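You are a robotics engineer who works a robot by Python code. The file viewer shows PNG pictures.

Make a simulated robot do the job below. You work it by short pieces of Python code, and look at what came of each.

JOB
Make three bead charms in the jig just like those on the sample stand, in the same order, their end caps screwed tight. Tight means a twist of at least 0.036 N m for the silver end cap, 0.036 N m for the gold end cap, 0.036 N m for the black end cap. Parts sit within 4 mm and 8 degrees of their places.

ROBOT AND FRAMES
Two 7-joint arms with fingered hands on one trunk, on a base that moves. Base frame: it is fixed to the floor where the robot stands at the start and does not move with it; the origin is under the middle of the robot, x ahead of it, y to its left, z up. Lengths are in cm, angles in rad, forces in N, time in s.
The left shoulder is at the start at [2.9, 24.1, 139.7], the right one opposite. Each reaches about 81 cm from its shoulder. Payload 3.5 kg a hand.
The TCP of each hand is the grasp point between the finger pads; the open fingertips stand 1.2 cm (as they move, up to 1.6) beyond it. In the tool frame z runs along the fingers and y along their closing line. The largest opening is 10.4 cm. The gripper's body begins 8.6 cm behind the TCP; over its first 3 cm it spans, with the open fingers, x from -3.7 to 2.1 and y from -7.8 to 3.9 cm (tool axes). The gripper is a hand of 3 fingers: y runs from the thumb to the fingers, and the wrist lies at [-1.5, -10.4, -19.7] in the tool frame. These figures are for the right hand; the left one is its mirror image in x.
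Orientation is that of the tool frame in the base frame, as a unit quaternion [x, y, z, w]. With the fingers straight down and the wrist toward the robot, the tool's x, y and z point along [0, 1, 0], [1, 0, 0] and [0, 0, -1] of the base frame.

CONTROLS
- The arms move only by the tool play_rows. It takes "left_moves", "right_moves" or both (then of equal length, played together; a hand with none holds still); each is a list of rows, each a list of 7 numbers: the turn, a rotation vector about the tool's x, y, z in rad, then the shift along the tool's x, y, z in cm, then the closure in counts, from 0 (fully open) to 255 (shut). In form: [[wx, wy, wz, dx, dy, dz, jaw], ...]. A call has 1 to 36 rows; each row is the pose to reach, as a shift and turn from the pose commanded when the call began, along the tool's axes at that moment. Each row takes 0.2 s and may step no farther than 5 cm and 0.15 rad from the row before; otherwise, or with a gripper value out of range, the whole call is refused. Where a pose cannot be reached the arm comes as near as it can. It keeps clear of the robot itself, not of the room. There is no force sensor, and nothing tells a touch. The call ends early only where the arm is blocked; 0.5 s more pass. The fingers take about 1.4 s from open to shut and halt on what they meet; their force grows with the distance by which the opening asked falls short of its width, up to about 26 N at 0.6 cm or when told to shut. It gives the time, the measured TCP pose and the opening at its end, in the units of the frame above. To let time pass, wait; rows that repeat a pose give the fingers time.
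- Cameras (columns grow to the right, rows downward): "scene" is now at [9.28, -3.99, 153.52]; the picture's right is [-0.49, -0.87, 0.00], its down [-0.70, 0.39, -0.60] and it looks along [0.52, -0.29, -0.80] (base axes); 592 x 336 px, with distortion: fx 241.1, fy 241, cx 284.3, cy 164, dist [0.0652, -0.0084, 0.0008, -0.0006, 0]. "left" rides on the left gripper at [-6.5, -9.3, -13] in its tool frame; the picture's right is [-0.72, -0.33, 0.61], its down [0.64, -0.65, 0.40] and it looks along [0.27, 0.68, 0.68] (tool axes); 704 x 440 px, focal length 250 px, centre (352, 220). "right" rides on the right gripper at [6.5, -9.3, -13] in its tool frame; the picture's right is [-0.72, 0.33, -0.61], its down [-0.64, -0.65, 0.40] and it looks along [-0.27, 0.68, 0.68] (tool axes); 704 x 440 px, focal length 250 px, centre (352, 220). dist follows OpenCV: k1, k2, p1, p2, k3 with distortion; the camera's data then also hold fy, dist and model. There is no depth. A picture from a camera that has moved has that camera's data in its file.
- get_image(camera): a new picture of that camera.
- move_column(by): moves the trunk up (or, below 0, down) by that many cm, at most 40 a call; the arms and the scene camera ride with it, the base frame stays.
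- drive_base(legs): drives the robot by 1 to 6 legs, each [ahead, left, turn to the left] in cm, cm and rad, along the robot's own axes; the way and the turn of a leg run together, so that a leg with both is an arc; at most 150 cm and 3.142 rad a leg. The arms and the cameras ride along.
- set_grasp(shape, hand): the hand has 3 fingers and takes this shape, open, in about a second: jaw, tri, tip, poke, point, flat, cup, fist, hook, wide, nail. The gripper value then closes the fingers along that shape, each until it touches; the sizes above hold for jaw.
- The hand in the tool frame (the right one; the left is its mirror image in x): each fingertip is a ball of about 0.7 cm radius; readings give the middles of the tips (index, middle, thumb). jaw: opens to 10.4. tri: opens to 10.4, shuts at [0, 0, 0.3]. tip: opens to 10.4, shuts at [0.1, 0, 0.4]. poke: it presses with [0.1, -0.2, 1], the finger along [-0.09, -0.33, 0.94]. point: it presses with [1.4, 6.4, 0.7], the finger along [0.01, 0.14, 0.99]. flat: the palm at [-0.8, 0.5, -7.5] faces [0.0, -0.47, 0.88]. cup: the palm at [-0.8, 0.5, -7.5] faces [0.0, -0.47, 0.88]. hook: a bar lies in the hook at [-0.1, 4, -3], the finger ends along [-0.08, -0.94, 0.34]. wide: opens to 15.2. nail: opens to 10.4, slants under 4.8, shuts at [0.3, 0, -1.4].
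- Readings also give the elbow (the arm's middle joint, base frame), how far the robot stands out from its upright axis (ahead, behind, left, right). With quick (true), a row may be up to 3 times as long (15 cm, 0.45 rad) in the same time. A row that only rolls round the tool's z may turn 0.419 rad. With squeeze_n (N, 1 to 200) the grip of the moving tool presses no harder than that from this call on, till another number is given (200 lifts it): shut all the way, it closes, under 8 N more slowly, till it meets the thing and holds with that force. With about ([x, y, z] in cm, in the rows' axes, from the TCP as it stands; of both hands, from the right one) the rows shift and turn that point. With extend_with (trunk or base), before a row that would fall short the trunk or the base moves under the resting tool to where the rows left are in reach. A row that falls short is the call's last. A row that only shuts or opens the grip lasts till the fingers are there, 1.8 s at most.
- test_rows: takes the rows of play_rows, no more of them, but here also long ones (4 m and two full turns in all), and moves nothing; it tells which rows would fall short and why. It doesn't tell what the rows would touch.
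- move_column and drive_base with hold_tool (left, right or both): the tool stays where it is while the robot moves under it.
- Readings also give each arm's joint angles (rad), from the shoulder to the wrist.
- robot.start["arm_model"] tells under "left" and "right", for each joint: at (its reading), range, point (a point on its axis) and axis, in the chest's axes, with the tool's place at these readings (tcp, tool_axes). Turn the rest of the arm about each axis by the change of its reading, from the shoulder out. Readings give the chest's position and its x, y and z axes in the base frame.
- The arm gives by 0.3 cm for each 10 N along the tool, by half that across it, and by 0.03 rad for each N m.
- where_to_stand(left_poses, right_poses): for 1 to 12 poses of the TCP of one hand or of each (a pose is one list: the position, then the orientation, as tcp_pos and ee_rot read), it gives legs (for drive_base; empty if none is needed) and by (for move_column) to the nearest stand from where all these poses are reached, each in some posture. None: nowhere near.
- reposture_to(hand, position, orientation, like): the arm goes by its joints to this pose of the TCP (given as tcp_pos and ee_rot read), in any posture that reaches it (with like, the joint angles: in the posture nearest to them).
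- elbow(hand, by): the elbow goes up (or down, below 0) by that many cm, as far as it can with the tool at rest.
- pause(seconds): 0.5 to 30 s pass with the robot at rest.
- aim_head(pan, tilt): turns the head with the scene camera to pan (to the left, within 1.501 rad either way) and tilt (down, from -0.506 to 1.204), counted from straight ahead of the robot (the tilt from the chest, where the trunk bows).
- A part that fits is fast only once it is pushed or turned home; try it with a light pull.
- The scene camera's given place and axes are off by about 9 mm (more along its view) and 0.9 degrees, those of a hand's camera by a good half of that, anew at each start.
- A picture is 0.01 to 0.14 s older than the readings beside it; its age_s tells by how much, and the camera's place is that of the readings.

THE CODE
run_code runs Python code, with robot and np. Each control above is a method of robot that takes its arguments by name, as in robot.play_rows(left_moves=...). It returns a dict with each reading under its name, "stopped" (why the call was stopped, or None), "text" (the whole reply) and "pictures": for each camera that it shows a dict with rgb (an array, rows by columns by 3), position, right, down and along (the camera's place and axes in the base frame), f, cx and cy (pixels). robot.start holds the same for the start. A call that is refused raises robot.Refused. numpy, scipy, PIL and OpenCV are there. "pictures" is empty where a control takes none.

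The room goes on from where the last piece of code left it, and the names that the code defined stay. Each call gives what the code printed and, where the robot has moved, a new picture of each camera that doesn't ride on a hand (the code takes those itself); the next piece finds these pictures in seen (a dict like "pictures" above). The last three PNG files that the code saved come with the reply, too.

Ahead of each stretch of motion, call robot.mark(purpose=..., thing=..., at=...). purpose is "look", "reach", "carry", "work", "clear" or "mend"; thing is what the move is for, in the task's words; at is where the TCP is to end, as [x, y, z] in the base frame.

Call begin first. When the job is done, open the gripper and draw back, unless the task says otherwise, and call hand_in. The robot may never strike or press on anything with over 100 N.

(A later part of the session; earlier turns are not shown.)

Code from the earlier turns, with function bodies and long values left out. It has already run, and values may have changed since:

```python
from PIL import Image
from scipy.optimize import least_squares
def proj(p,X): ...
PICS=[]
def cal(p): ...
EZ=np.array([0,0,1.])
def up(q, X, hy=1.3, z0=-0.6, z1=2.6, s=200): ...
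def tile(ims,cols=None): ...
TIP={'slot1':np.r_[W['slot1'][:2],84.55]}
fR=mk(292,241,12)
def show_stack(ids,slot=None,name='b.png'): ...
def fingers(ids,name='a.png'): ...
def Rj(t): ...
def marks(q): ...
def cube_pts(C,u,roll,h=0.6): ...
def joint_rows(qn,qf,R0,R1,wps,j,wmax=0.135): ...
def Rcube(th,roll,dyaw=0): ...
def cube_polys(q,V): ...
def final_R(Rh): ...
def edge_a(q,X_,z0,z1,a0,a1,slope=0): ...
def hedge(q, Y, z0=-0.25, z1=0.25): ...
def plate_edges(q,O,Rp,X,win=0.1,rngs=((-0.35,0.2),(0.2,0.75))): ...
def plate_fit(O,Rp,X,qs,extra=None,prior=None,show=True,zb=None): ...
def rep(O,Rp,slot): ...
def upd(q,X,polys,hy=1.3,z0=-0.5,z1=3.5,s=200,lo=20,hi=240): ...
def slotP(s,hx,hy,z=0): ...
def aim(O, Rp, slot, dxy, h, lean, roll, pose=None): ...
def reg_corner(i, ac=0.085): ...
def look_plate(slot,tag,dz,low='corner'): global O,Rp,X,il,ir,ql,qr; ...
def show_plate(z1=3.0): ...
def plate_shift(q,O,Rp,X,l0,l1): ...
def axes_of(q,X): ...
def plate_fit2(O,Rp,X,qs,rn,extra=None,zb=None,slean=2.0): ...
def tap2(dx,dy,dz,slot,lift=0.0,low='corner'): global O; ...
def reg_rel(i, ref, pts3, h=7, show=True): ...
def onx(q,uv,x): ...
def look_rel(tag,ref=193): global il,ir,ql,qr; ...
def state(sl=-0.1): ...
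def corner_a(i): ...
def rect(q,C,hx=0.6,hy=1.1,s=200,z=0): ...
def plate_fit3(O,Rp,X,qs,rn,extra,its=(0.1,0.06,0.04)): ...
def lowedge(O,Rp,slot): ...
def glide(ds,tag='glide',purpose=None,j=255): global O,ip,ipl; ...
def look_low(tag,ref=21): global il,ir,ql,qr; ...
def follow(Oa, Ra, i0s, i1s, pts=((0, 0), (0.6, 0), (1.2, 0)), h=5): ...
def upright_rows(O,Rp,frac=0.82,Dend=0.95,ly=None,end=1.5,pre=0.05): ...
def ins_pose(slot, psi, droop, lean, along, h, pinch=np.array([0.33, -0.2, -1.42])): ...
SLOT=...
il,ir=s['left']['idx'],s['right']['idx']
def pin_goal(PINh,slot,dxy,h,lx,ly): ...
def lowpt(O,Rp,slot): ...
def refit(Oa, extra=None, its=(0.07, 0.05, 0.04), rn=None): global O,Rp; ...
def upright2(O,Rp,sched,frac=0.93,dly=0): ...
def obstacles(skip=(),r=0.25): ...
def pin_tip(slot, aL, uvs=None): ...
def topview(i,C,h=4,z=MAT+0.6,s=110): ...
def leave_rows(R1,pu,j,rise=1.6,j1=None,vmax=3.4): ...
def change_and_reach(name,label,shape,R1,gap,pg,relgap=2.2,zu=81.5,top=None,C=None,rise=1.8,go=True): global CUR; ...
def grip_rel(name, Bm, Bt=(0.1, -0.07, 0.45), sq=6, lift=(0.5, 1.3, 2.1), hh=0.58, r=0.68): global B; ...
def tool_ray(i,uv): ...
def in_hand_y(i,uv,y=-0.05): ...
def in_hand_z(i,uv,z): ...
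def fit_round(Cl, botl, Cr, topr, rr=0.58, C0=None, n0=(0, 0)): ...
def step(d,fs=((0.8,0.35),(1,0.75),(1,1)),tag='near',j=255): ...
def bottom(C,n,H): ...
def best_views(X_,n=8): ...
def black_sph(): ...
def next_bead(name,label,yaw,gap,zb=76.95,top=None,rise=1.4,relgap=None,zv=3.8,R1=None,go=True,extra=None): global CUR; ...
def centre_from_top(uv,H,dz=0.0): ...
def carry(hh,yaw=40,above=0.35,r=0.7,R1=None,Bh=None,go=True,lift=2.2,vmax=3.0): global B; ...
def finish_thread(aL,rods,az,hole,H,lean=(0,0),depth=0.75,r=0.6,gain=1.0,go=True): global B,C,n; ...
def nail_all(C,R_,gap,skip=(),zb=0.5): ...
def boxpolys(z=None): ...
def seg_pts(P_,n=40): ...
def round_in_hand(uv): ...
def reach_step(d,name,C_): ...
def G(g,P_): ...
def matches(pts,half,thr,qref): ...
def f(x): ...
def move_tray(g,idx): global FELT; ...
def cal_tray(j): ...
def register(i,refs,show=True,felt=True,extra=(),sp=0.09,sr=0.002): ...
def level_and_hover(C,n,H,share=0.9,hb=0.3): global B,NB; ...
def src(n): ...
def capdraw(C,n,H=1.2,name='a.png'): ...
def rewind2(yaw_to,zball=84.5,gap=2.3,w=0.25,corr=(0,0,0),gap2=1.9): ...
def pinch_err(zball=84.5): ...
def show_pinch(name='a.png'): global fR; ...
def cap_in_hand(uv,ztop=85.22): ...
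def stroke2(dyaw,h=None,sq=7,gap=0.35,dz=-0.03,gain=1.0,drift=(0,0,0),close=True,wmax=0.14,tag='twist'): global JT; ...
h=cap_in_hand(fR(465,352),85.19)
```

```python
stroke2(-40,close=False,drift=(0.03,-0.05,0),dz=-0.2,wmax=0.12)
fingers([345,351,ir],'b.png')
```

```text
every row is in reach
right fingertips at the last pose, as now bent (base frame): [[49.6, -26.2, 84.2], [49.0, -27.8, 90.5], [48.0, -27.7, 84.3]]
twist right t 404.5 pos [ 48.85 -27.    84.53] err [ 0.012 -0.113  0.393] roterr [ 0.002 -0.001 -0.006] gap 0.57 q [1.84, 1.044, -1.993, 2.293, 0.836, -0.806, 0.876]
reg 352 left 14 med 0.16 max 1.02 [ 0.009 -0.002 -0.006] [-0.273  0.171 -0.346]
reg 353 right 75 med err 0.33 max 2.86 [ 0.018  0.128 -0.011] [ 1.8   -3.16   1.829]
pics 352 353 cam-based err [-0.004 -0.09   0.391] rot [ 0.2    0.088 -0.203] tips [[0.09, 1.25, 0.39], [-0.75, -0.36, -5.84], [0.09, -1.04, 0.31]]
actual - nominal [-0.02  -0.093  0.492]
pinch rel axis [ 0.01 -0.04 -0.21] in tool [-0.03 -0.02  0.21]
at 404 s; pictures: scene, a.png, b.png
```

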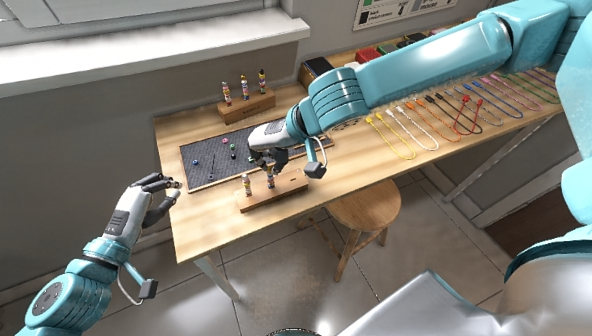

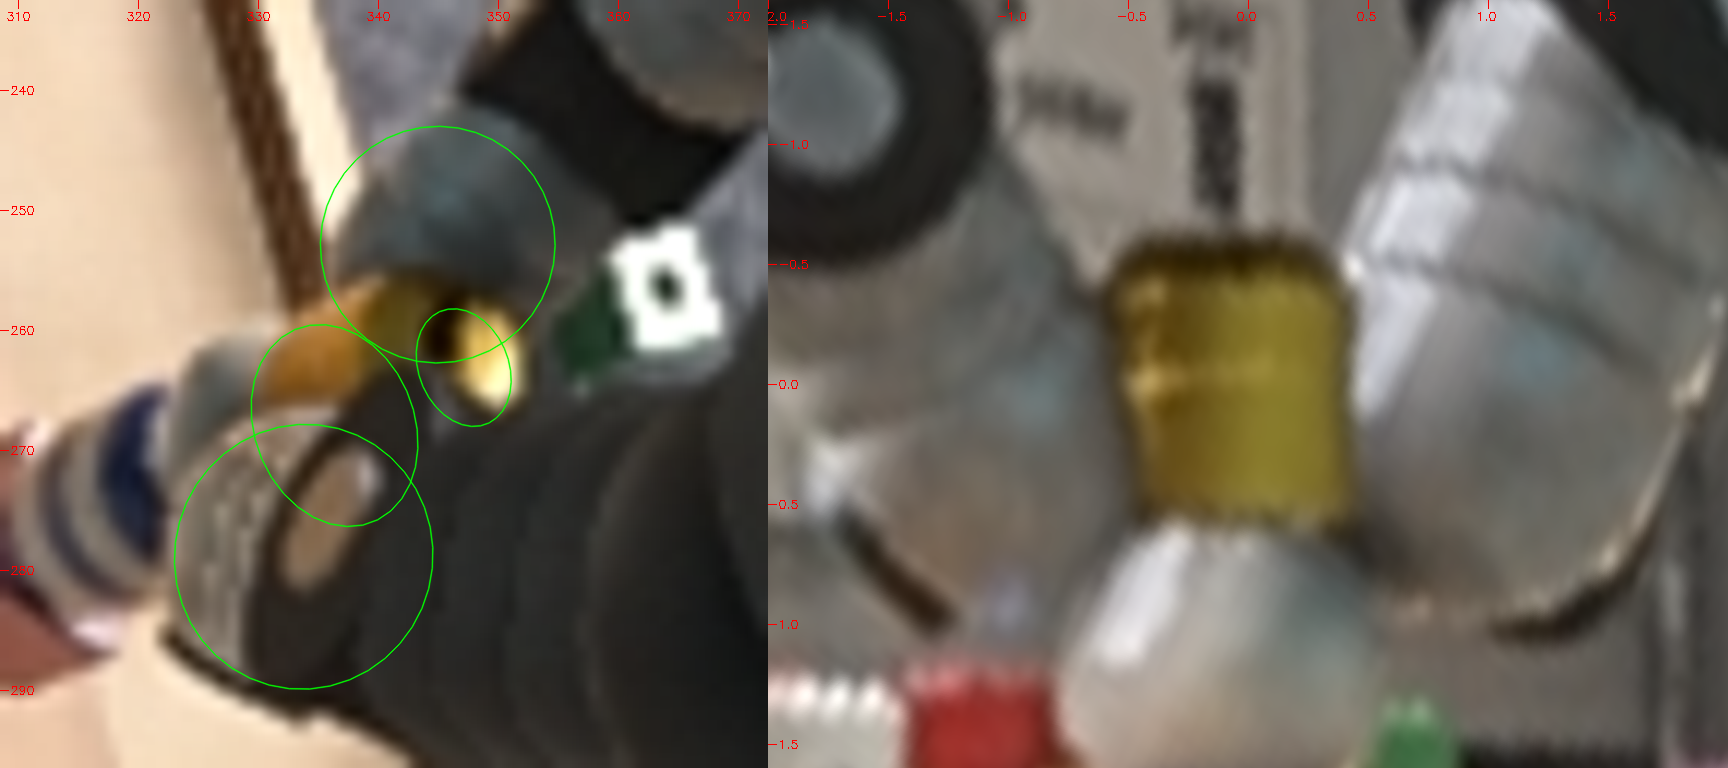

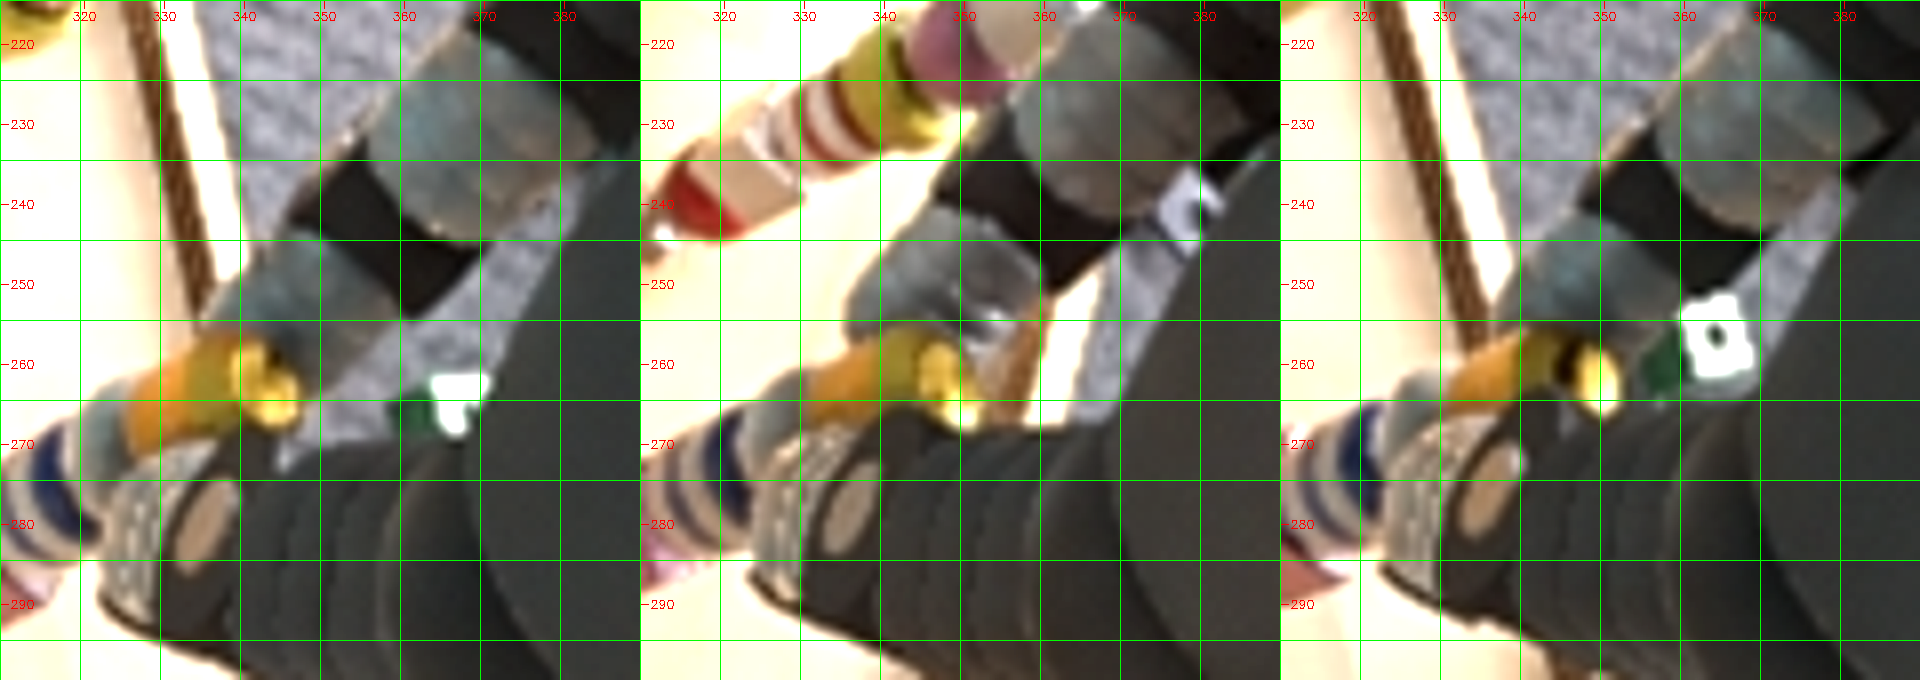

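```python
stroke2(-52,close=False,drift=(0.0,0.06,0),dz=-0.03,wmax=0.12)
fingers([345,353,ir],'b.png')
```

```text
every row is in reach
right fingertips at the last pose, as now bent (base frame): [[49.9, -27.3, 84.1], [48.3, -27.7, 90.5], [47.8, -26.8, 84.2]]
twist right t 406.6 pos [ 48.79 -27.16  84.54] err [ 0.018 -0.239  0.435] roterr [-0.005 -0.004  0.005] gap 0.68 q [1.716, 0.761, -1.857, 2.358, 0.703, -1.607, 1.911]
reg 354 left 13 med 0.19 max 1.4 [0.014 0.023 0.016] [ 0.089 -0.054 -0.811]
reg 355 right 214 med err 0.17 max 5.35 [-0.017  0.036 -0.015] [0.247 1.92  0.565]
pics 354 355 cam-based err [-0.043 -0.19   0.517] rot [-0.469 -0.179  0.152] tips [[0.13, 1.09, 0.32], [-0.75, -0.36, -5.84], [0.1, -1.02, 0.27]]
actual - nominal [-0.047 -0.209  0.616]
pinch rel axis [-0.02 -0.09 -0.12] in tool [-0.09  0.    0.12]
at 407 s; pictures: scene, a.png, b.png
```

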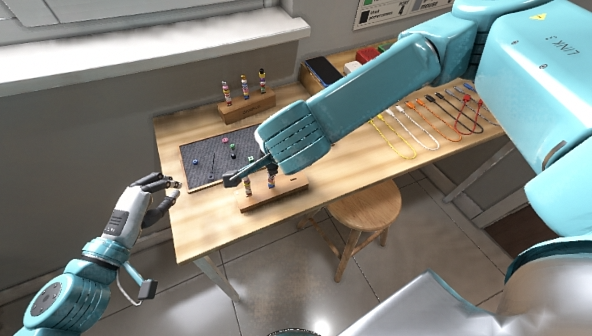

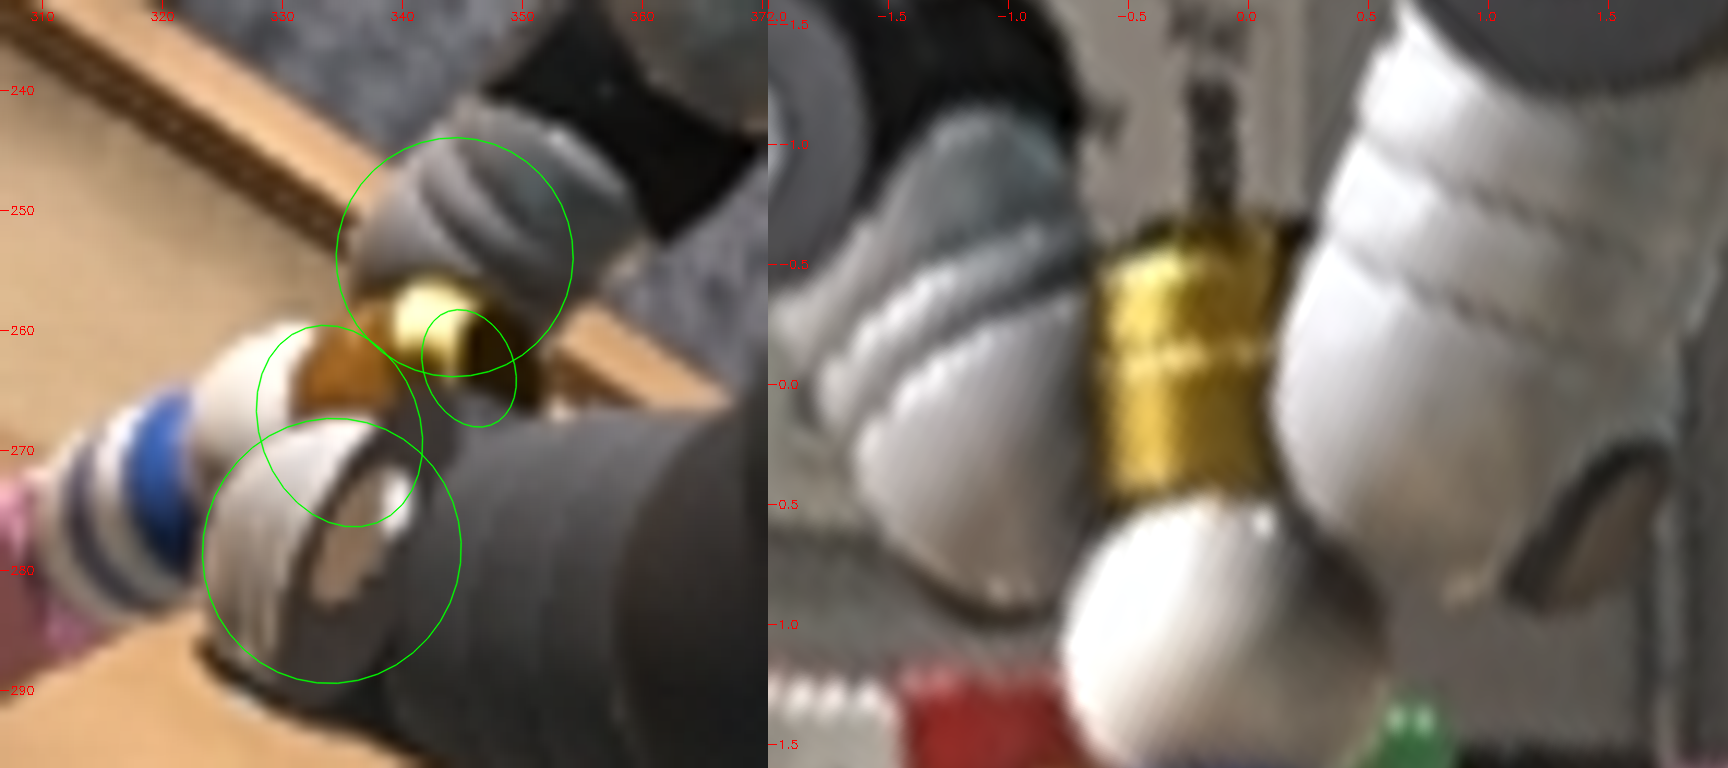

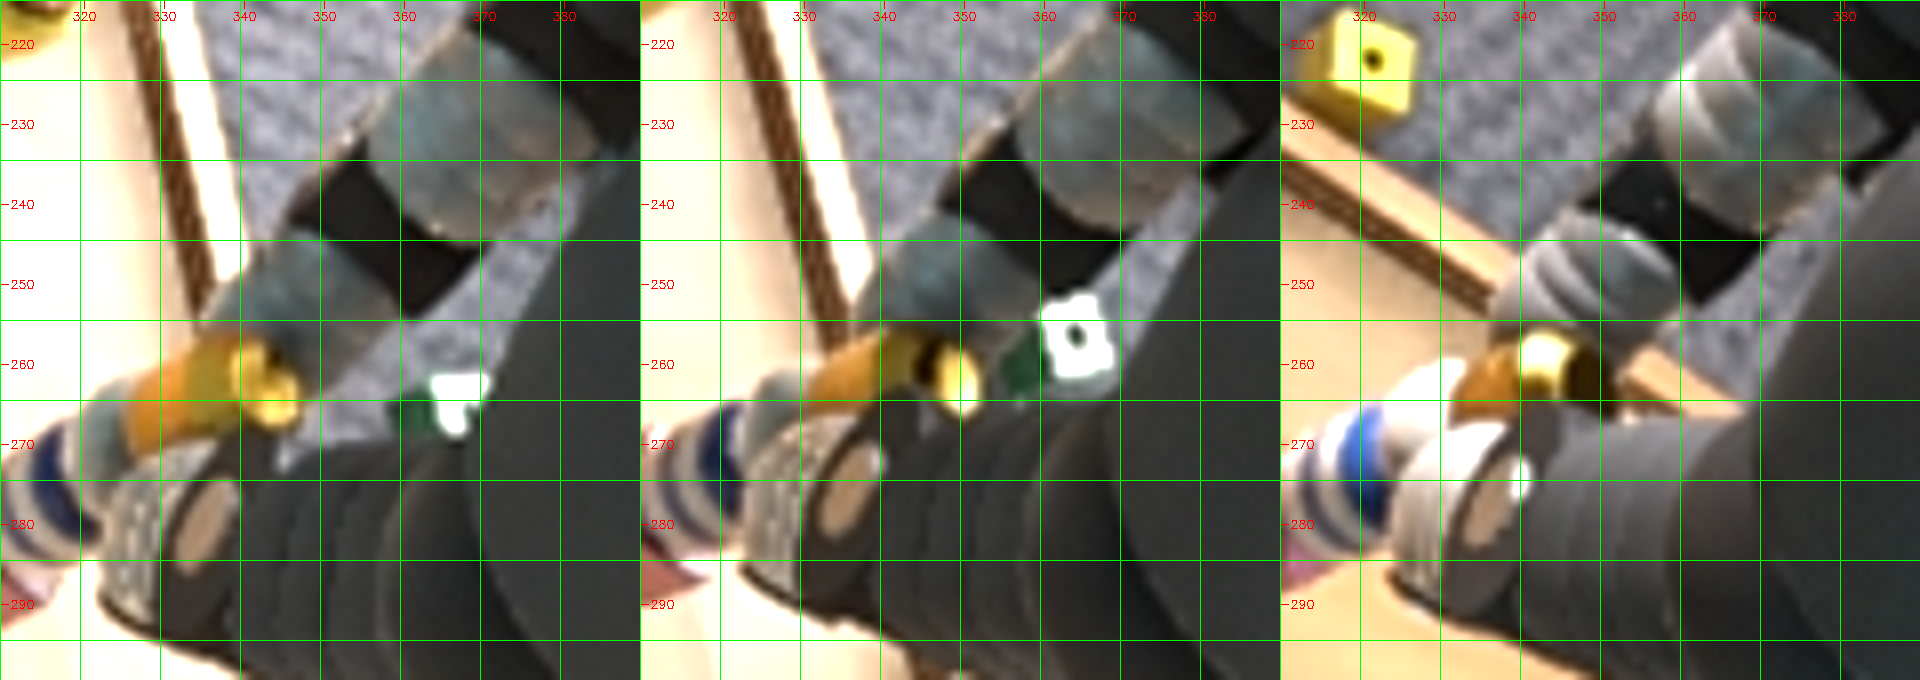

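```python
rewind2(138,corr=(0.10,-0.17,0.06));show_pinch()
Image.fromarray(tile([up(cal(i),TIP[SLOT],hy=0.8,z0=-1.2,z1=1.0,s=280) for i in(338,342,348,il)],4)).save('b.png')
```

```text
every row is in reach
right fingertips at the last pose, as now bent (base frame): [[48.0, -26.3, 84.3], [49.6, -26.4, 90.6], [49.6, -27.6, 84.4]]
rewind right t 411.0 pos [ 48.81 -26.94  84.83] err [-0.055 -0.172  0.526] roterr [ 0.003  0.006 -0.002] gap 1.8 q [1.772, 0.695, -1.836, 1.573, 2.229, -1.354, -1.686]
reg 356 left 12 med 0.16 max 0.6 [-0.014 -0.041 -0.038] [-0.624 -0.185  1.261]
reg 357 right 89 med err 0.6 max 2.61 [-0.125 -0.227 -0.055] [-1.992 -1.549 -0.426]
pics 356 357 cam-based err [-0.177 -0.069  0.435] rot [0.219 0.321 0.027] tips [[0.0, 1.68, 0.4], [-0.94, -0.29, -4.68], [-0.03, -1.73, 0.31]]
actual - nominal [-0.187 -0.111  0.558]
pinch rel axis [-0.04 -0.07  0.  ] in tool [ 0.08 -0.02  0.  ]
at 411 s; pictures: scene, a.png, b.png
```

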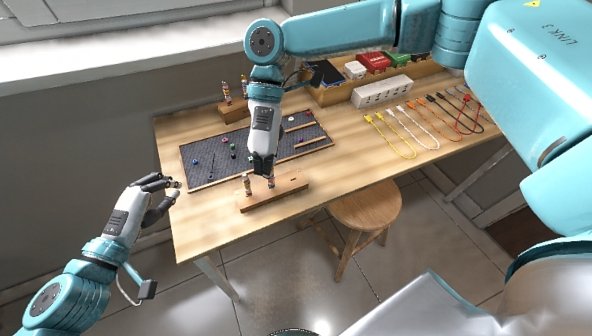

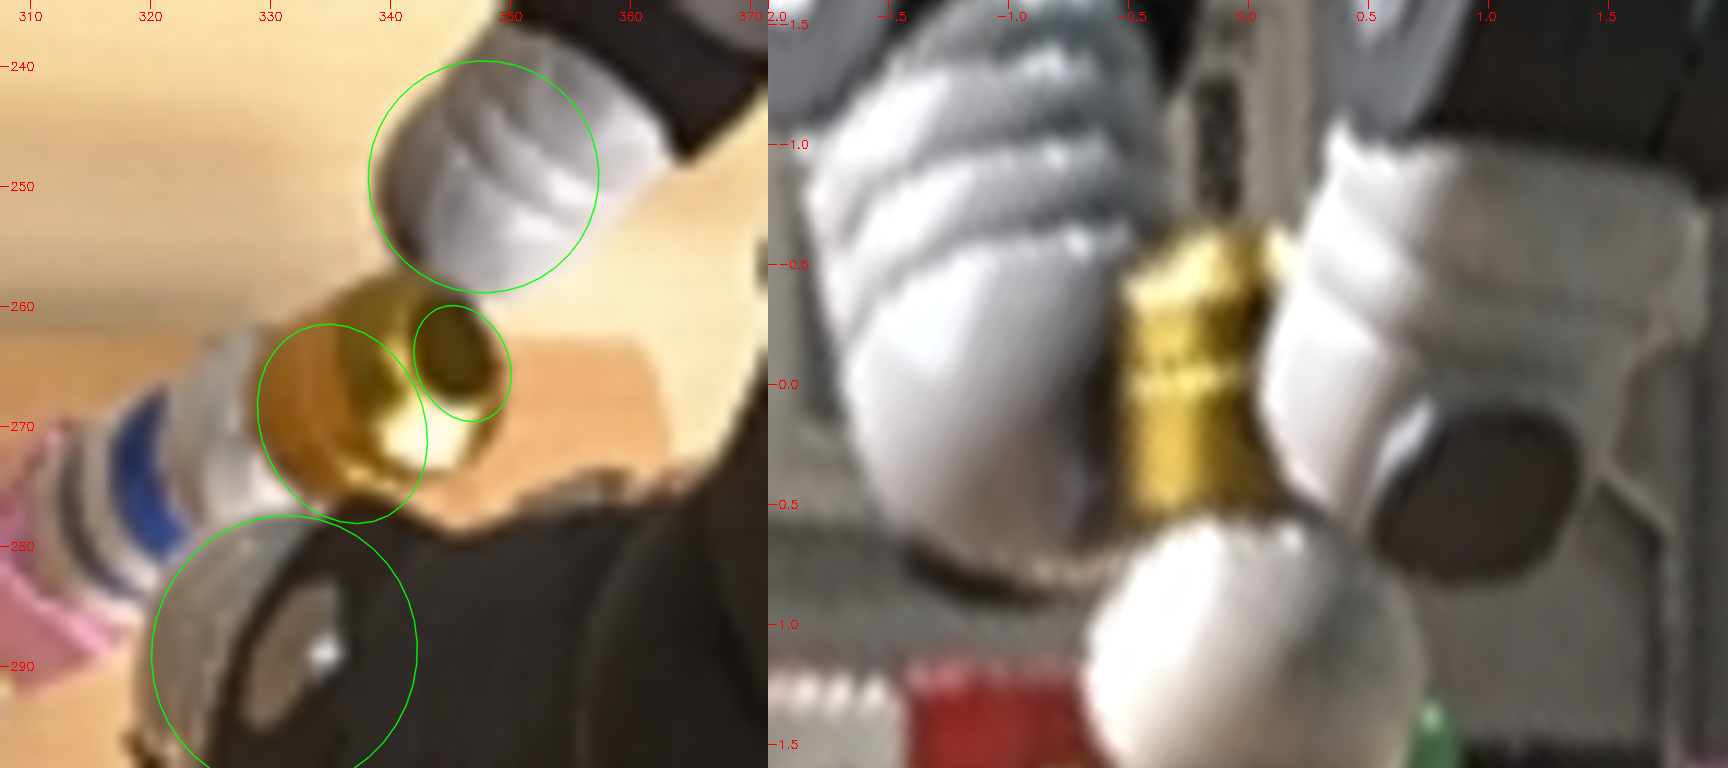

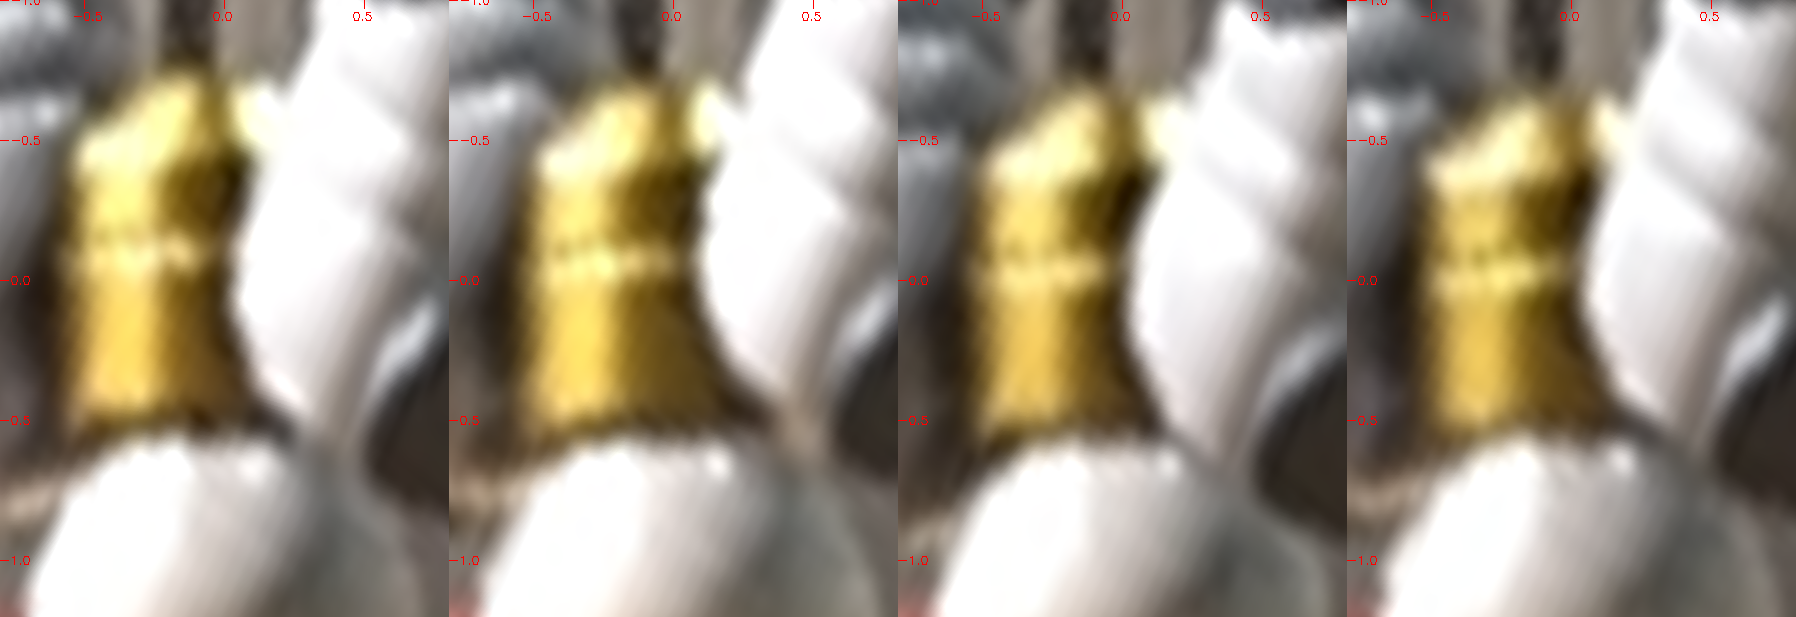

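```python
from scipy.ndimage import map_coordinates, gaussian_filter
def samp(i,q,T,a0,a1,z0,z1,n=40,d=(0,0)):
    v=(T-q['position'])*[1,1,0];v/=np.linalg.norm(v);ax=np.array([v[1],-v[0],0])
    A,Z=np.meshgrid(np.linspace(a0,a1,n)+d[0],np.linspace(z0,z1,n)+d[1]);X=T+A.reshape(-1,1)*ax+Z.reshape(-1,1)*EZ;uv=proj(q,X)
    im=GF[i] if i in GF else GF.setdefault(i,gaussian_filter(PICS[i]['rgb'].astype(float),(0.4,0.4,0)))
    return np.stack([map_coordinates(im[...,c],[uv[:,1],uv[:,0]],order=3,prefilter=True) for c in range(3)],1)
GF={}
def shift(i,j,T,box):
    q=cal(i);ref=samp(i,q,T,*box,n=24)
    def f(x):
        s=samp(j,q,T,*box,n=24,d=x[:2]);return ((s*x[2]+x[3])-ref).ravel()
    return least_squares(f,[0,0,1,0],diff_step=None,x_scale=[0.02,0.02,0.1,10],loss='soft_l1',f_scale=10,max_nfev=25,jac='2-point').x[:2]
T=TIP['slot2']
for j in(338,342,348,356):
    print(j,'cap',shift(342,j,T,(-0.5,0.0,-0.3,0.75)).round(3),'white',shift(342,j,T,(-0.6,0.25,-1.6,-0.62)).round(3),'stripe',shift(342,j,T,(-0.6,0.6,-3.2,-1.9)).round(3),'eye',shift(342,j,T,(-0.6,0.6,-7.3,-6.6)).round(3))
```

```text
338 cap [-0.032  0.025] white [-0.039 -0.   ] stripe [-0.031 -0.004] eye [-0.031 -0.008]
342 cap [0. 0.] white [0. 0.] stripe [0. 0.] eye [0. 0.]
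348 cap [ 0.005 -0.024] white [ 0.006 -0.005] stripe [ 0.006 -0.002] eye [ 0.007 -0.   ]
356 cap [-0.017 -0.051] white [-0.012 -0.009] stripe [-0.011 -0.013] eye [-0.001 -0.012]
at 411 s; pictures: none, as the robot has not moved
```

```python
h=cap_in_hand(fR(456,352),85.17)
stroke2(-55,h,gain=0.7,drift=(-0.05,0.10,0),dz=-0.06,wmax=0.12)
fingers([345,353,ir],'b.png')
```

```text
cap rel TIP [-0.08  0.01] in hand [0.07 0.01 0.24] want [ 0.11 -0.07  0.24]
every row is in reach
right fingertips at the last pose, as now bent (base frame): [[49.1, -25.1, 84.2], [49.8, -27.2, 89.3], [48.6, -28.5, 84.4]]
twist right t 414.0 pos [ 48.76 -26.78  84.55] err [-0.101 -0.113  0.319] roterr [-0.002 -0.003 -0.002] gap 0.77 q [1.913, 0.967, -2.03, 1.962, 1.963, -0.698, -0.723]
reg 358 left 14 med 0.11 max 0.73 [-0.003 -0.001 -0.01 ] [-0.078  0.003 -0.226]
reg 359 right 71 med err 0.08 max 2.69 [-0.123  0.007  0.018] [-0.615  0.233  0.859]
pics 358 359 cam-based err [ 0.    -0.013  0.268] rot [ 0.042 -0.16  -0.164] tips [[0.14, 0.94, 0.42], [-0.91, -0.3, -5.87], [-0.06, -1.21, 0.38]]
actual - nominal [-0.037 -0.035  0.38 ]
pinch rel axis [ 0.03  0.16 -0.24] in tool [-0.02  0.17  0.24]
at 414 s; pictures: scene, a.png, b.png
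```

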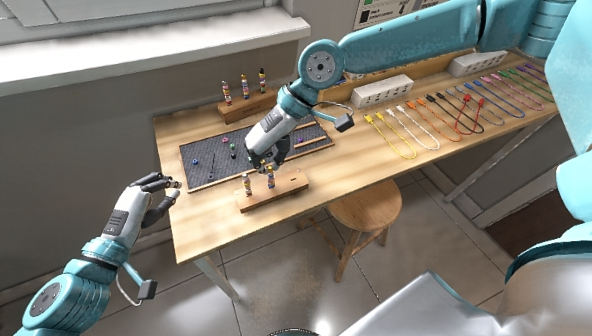

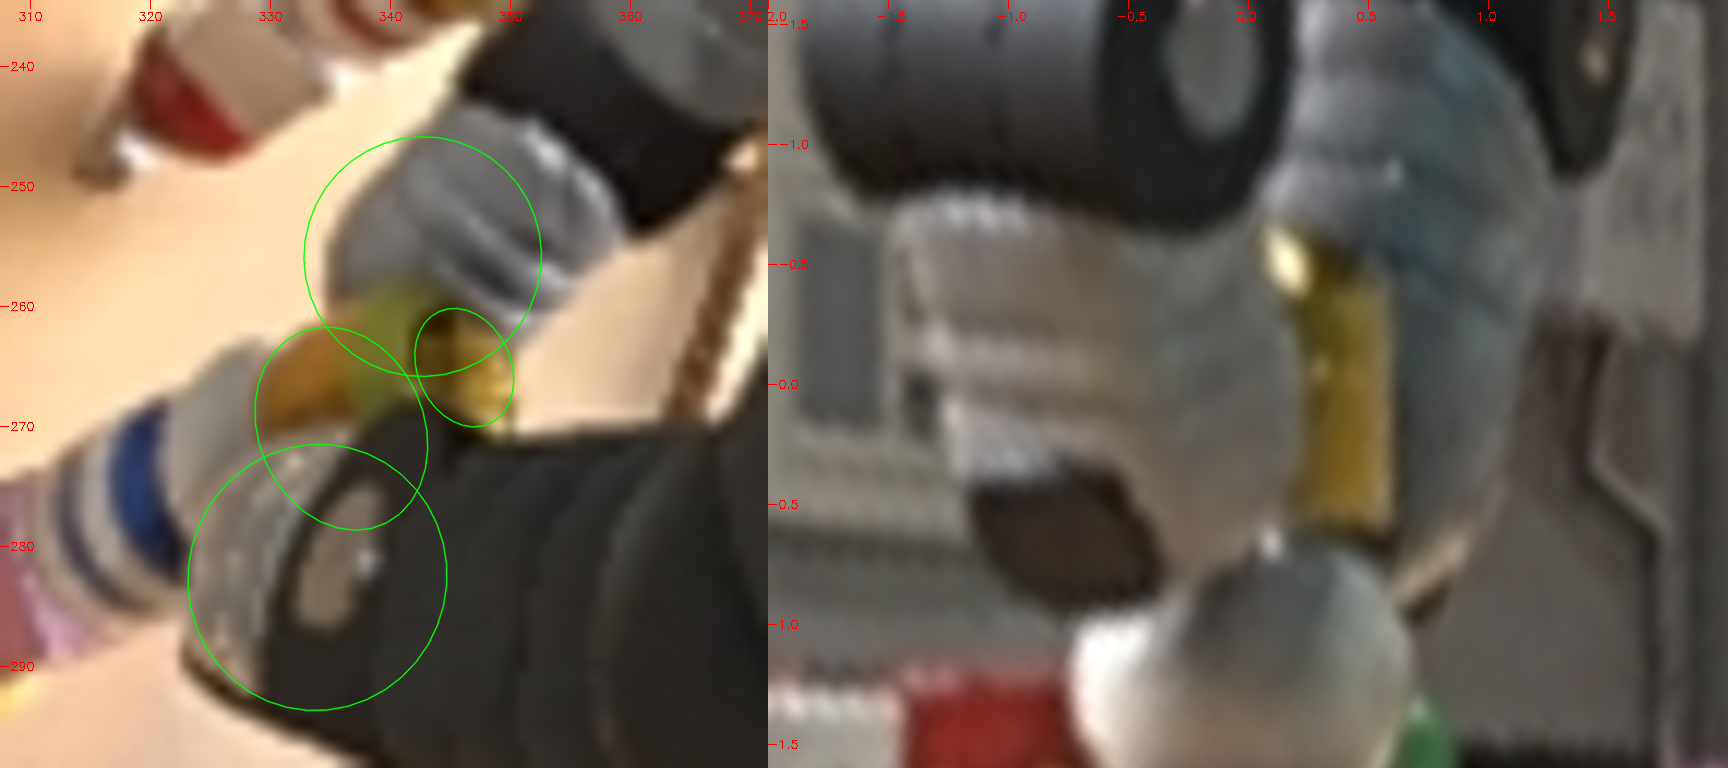

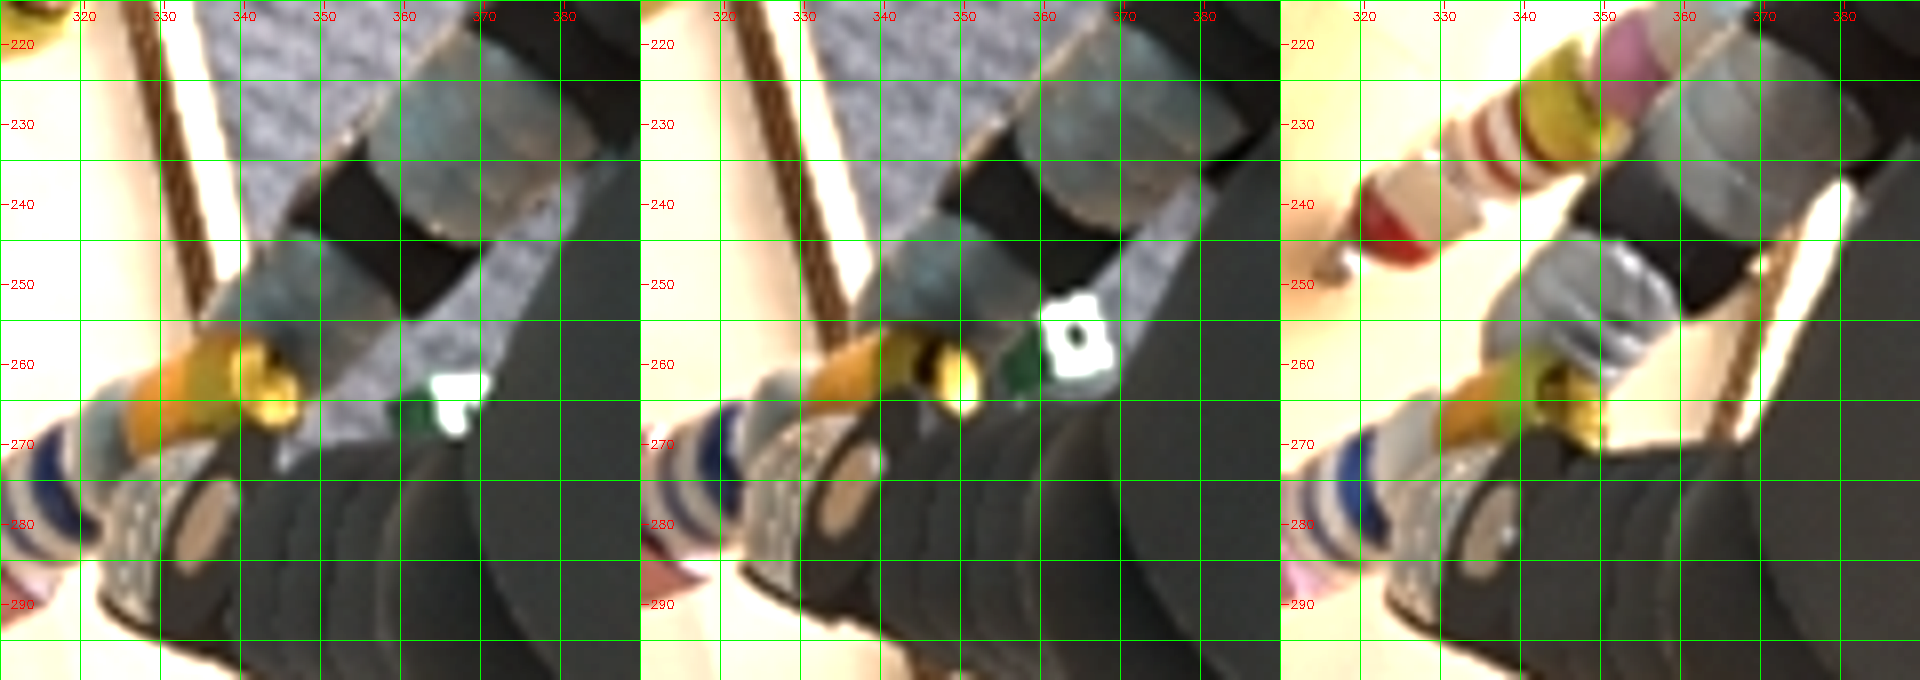

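```python
stroke2(-35,close=False,sq=10,drift=(-0.02,-0.06,0),dz=0.0,wmax=0.10)
fingers([345,359,ir],'b.png')
```

```text
every row is in reach
right fingertips at the last pose, as now bent (base frame): [[49.4, -26.2, 84.3], [49.4, -27.8, 90.4], [48.1, -27.9, 84.4]]
twist right t 415.9 pos [ 48.93 -26.9   84.68] err [ 0.048 -0.107  0.484] roterr [ 0.001 -0.     0.001] gap 0.6 q [1.953, 1.045, -2.086, 2.218, 1.115, -0.639, 0.538]
reg 360 left 14 med 0.14 max 1.72 [-0.012 -0.004 -0.02 ] [-0.196  0.153  0.267]
reg 361 right 31 med err 0.65 max 2.62 [ 0.054  0.161 -0.049] [ 4.519 -2.558  2.229]
pics 360 361 cam-based err [ 0.059 -0.102  0.455] rot [0.36  0.179 0.153] tips [[0.14, 0.94, 0.42], [-0.96, -0.2, -5.81], [-0.02, -1.14, 0.32]]
actual - nominal [ 0.051 -0.109  0.531]
pinch rel axis [ 0.1   0.03 -0.09] in tool [-0.06  0.09  0.08]
at 416 s; pictures: scene, a.png, b.png
```

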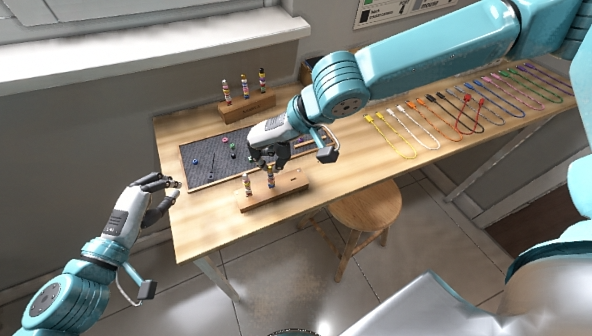

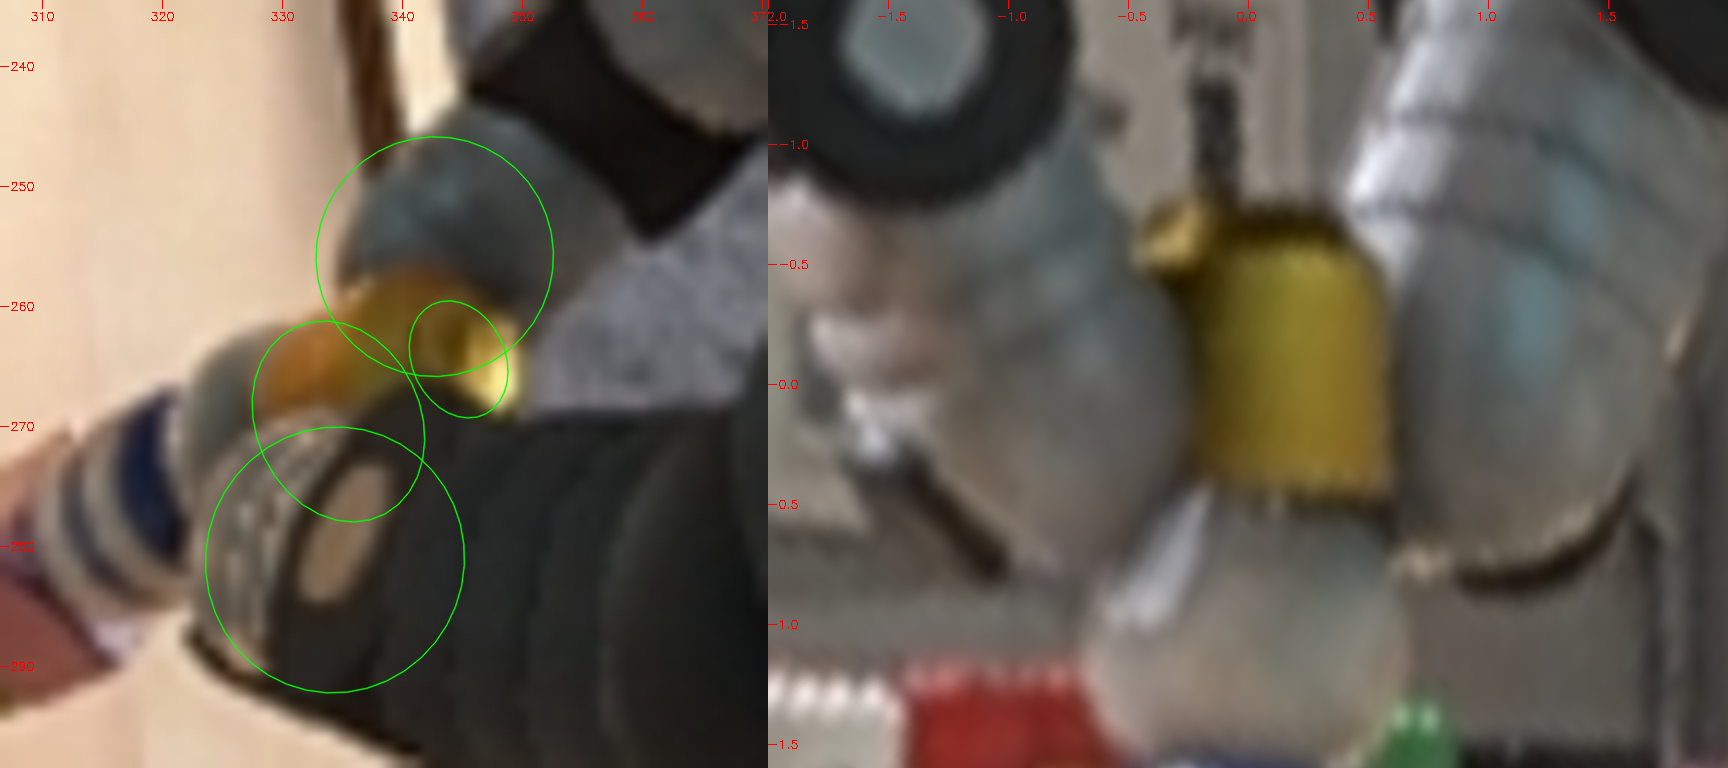

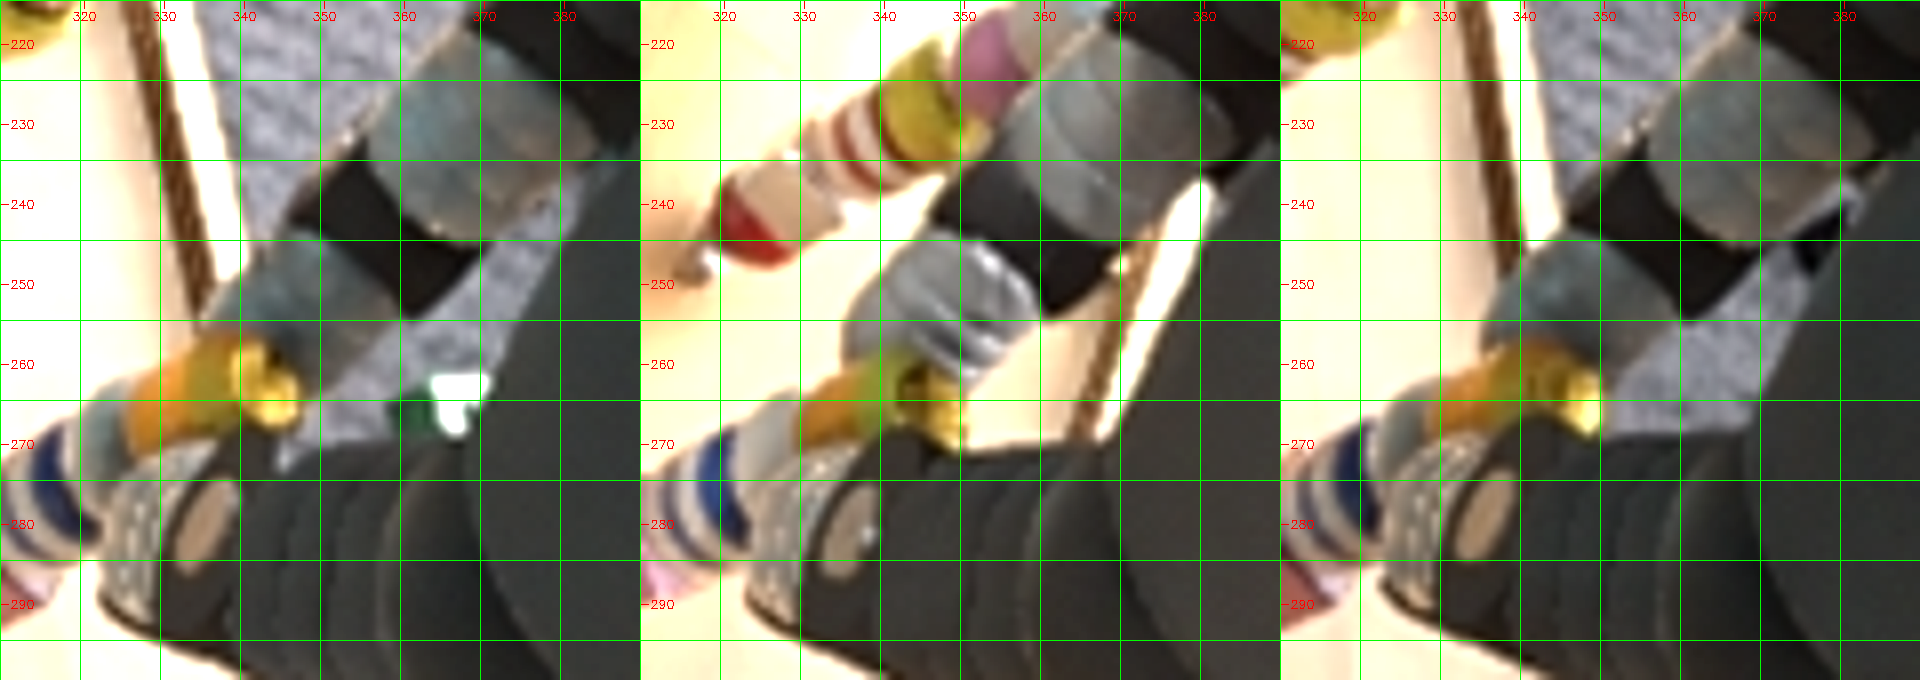

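```python
Image.fromarray(tile([up(cal(i),TIP[SLOT],hy=0.8,z0=-1.5,z1=1.0,s=280) for i in(334,344,352,360)],4)).save('a.png');show_stack([344,352,354,358,360])
for j in(334,344,352,360):
    print(j,'cap',shift(344,j,T,(-0.1,0.45,-0.3,0.8)).round(3),'white',shift(344,j,T,(-0.5,0.5,-1.7,-0.9)).round(3),'stripe',shift(344,j,T,(-0.6,0.6,-3.2,-1.9)).round(3),'eye',shift(344,j,T,(-0.6,0.6,-7.3,-6.6)).round(3))
```

```text
334 cap [-0.139  0.147] white [-0.083 -0.038] stripe [-0.064 -0.007] eye [-0.036 -0.009]
344 cap [0. 0.] white [0. 0.] stripe [0. 0.] eye [0. 0.]
352 cap [-0.239 -0.068] white [-0.121 -0.027] stripe [-0.123 -0.009] eye [-0.026 -0.006]
360 cap [-0.049  0.066] white [-0.079  0.115] stripe [-0.05   0.149] eye [-0.006  0.124]
at 416 s; pictures: a.png, b.png
```

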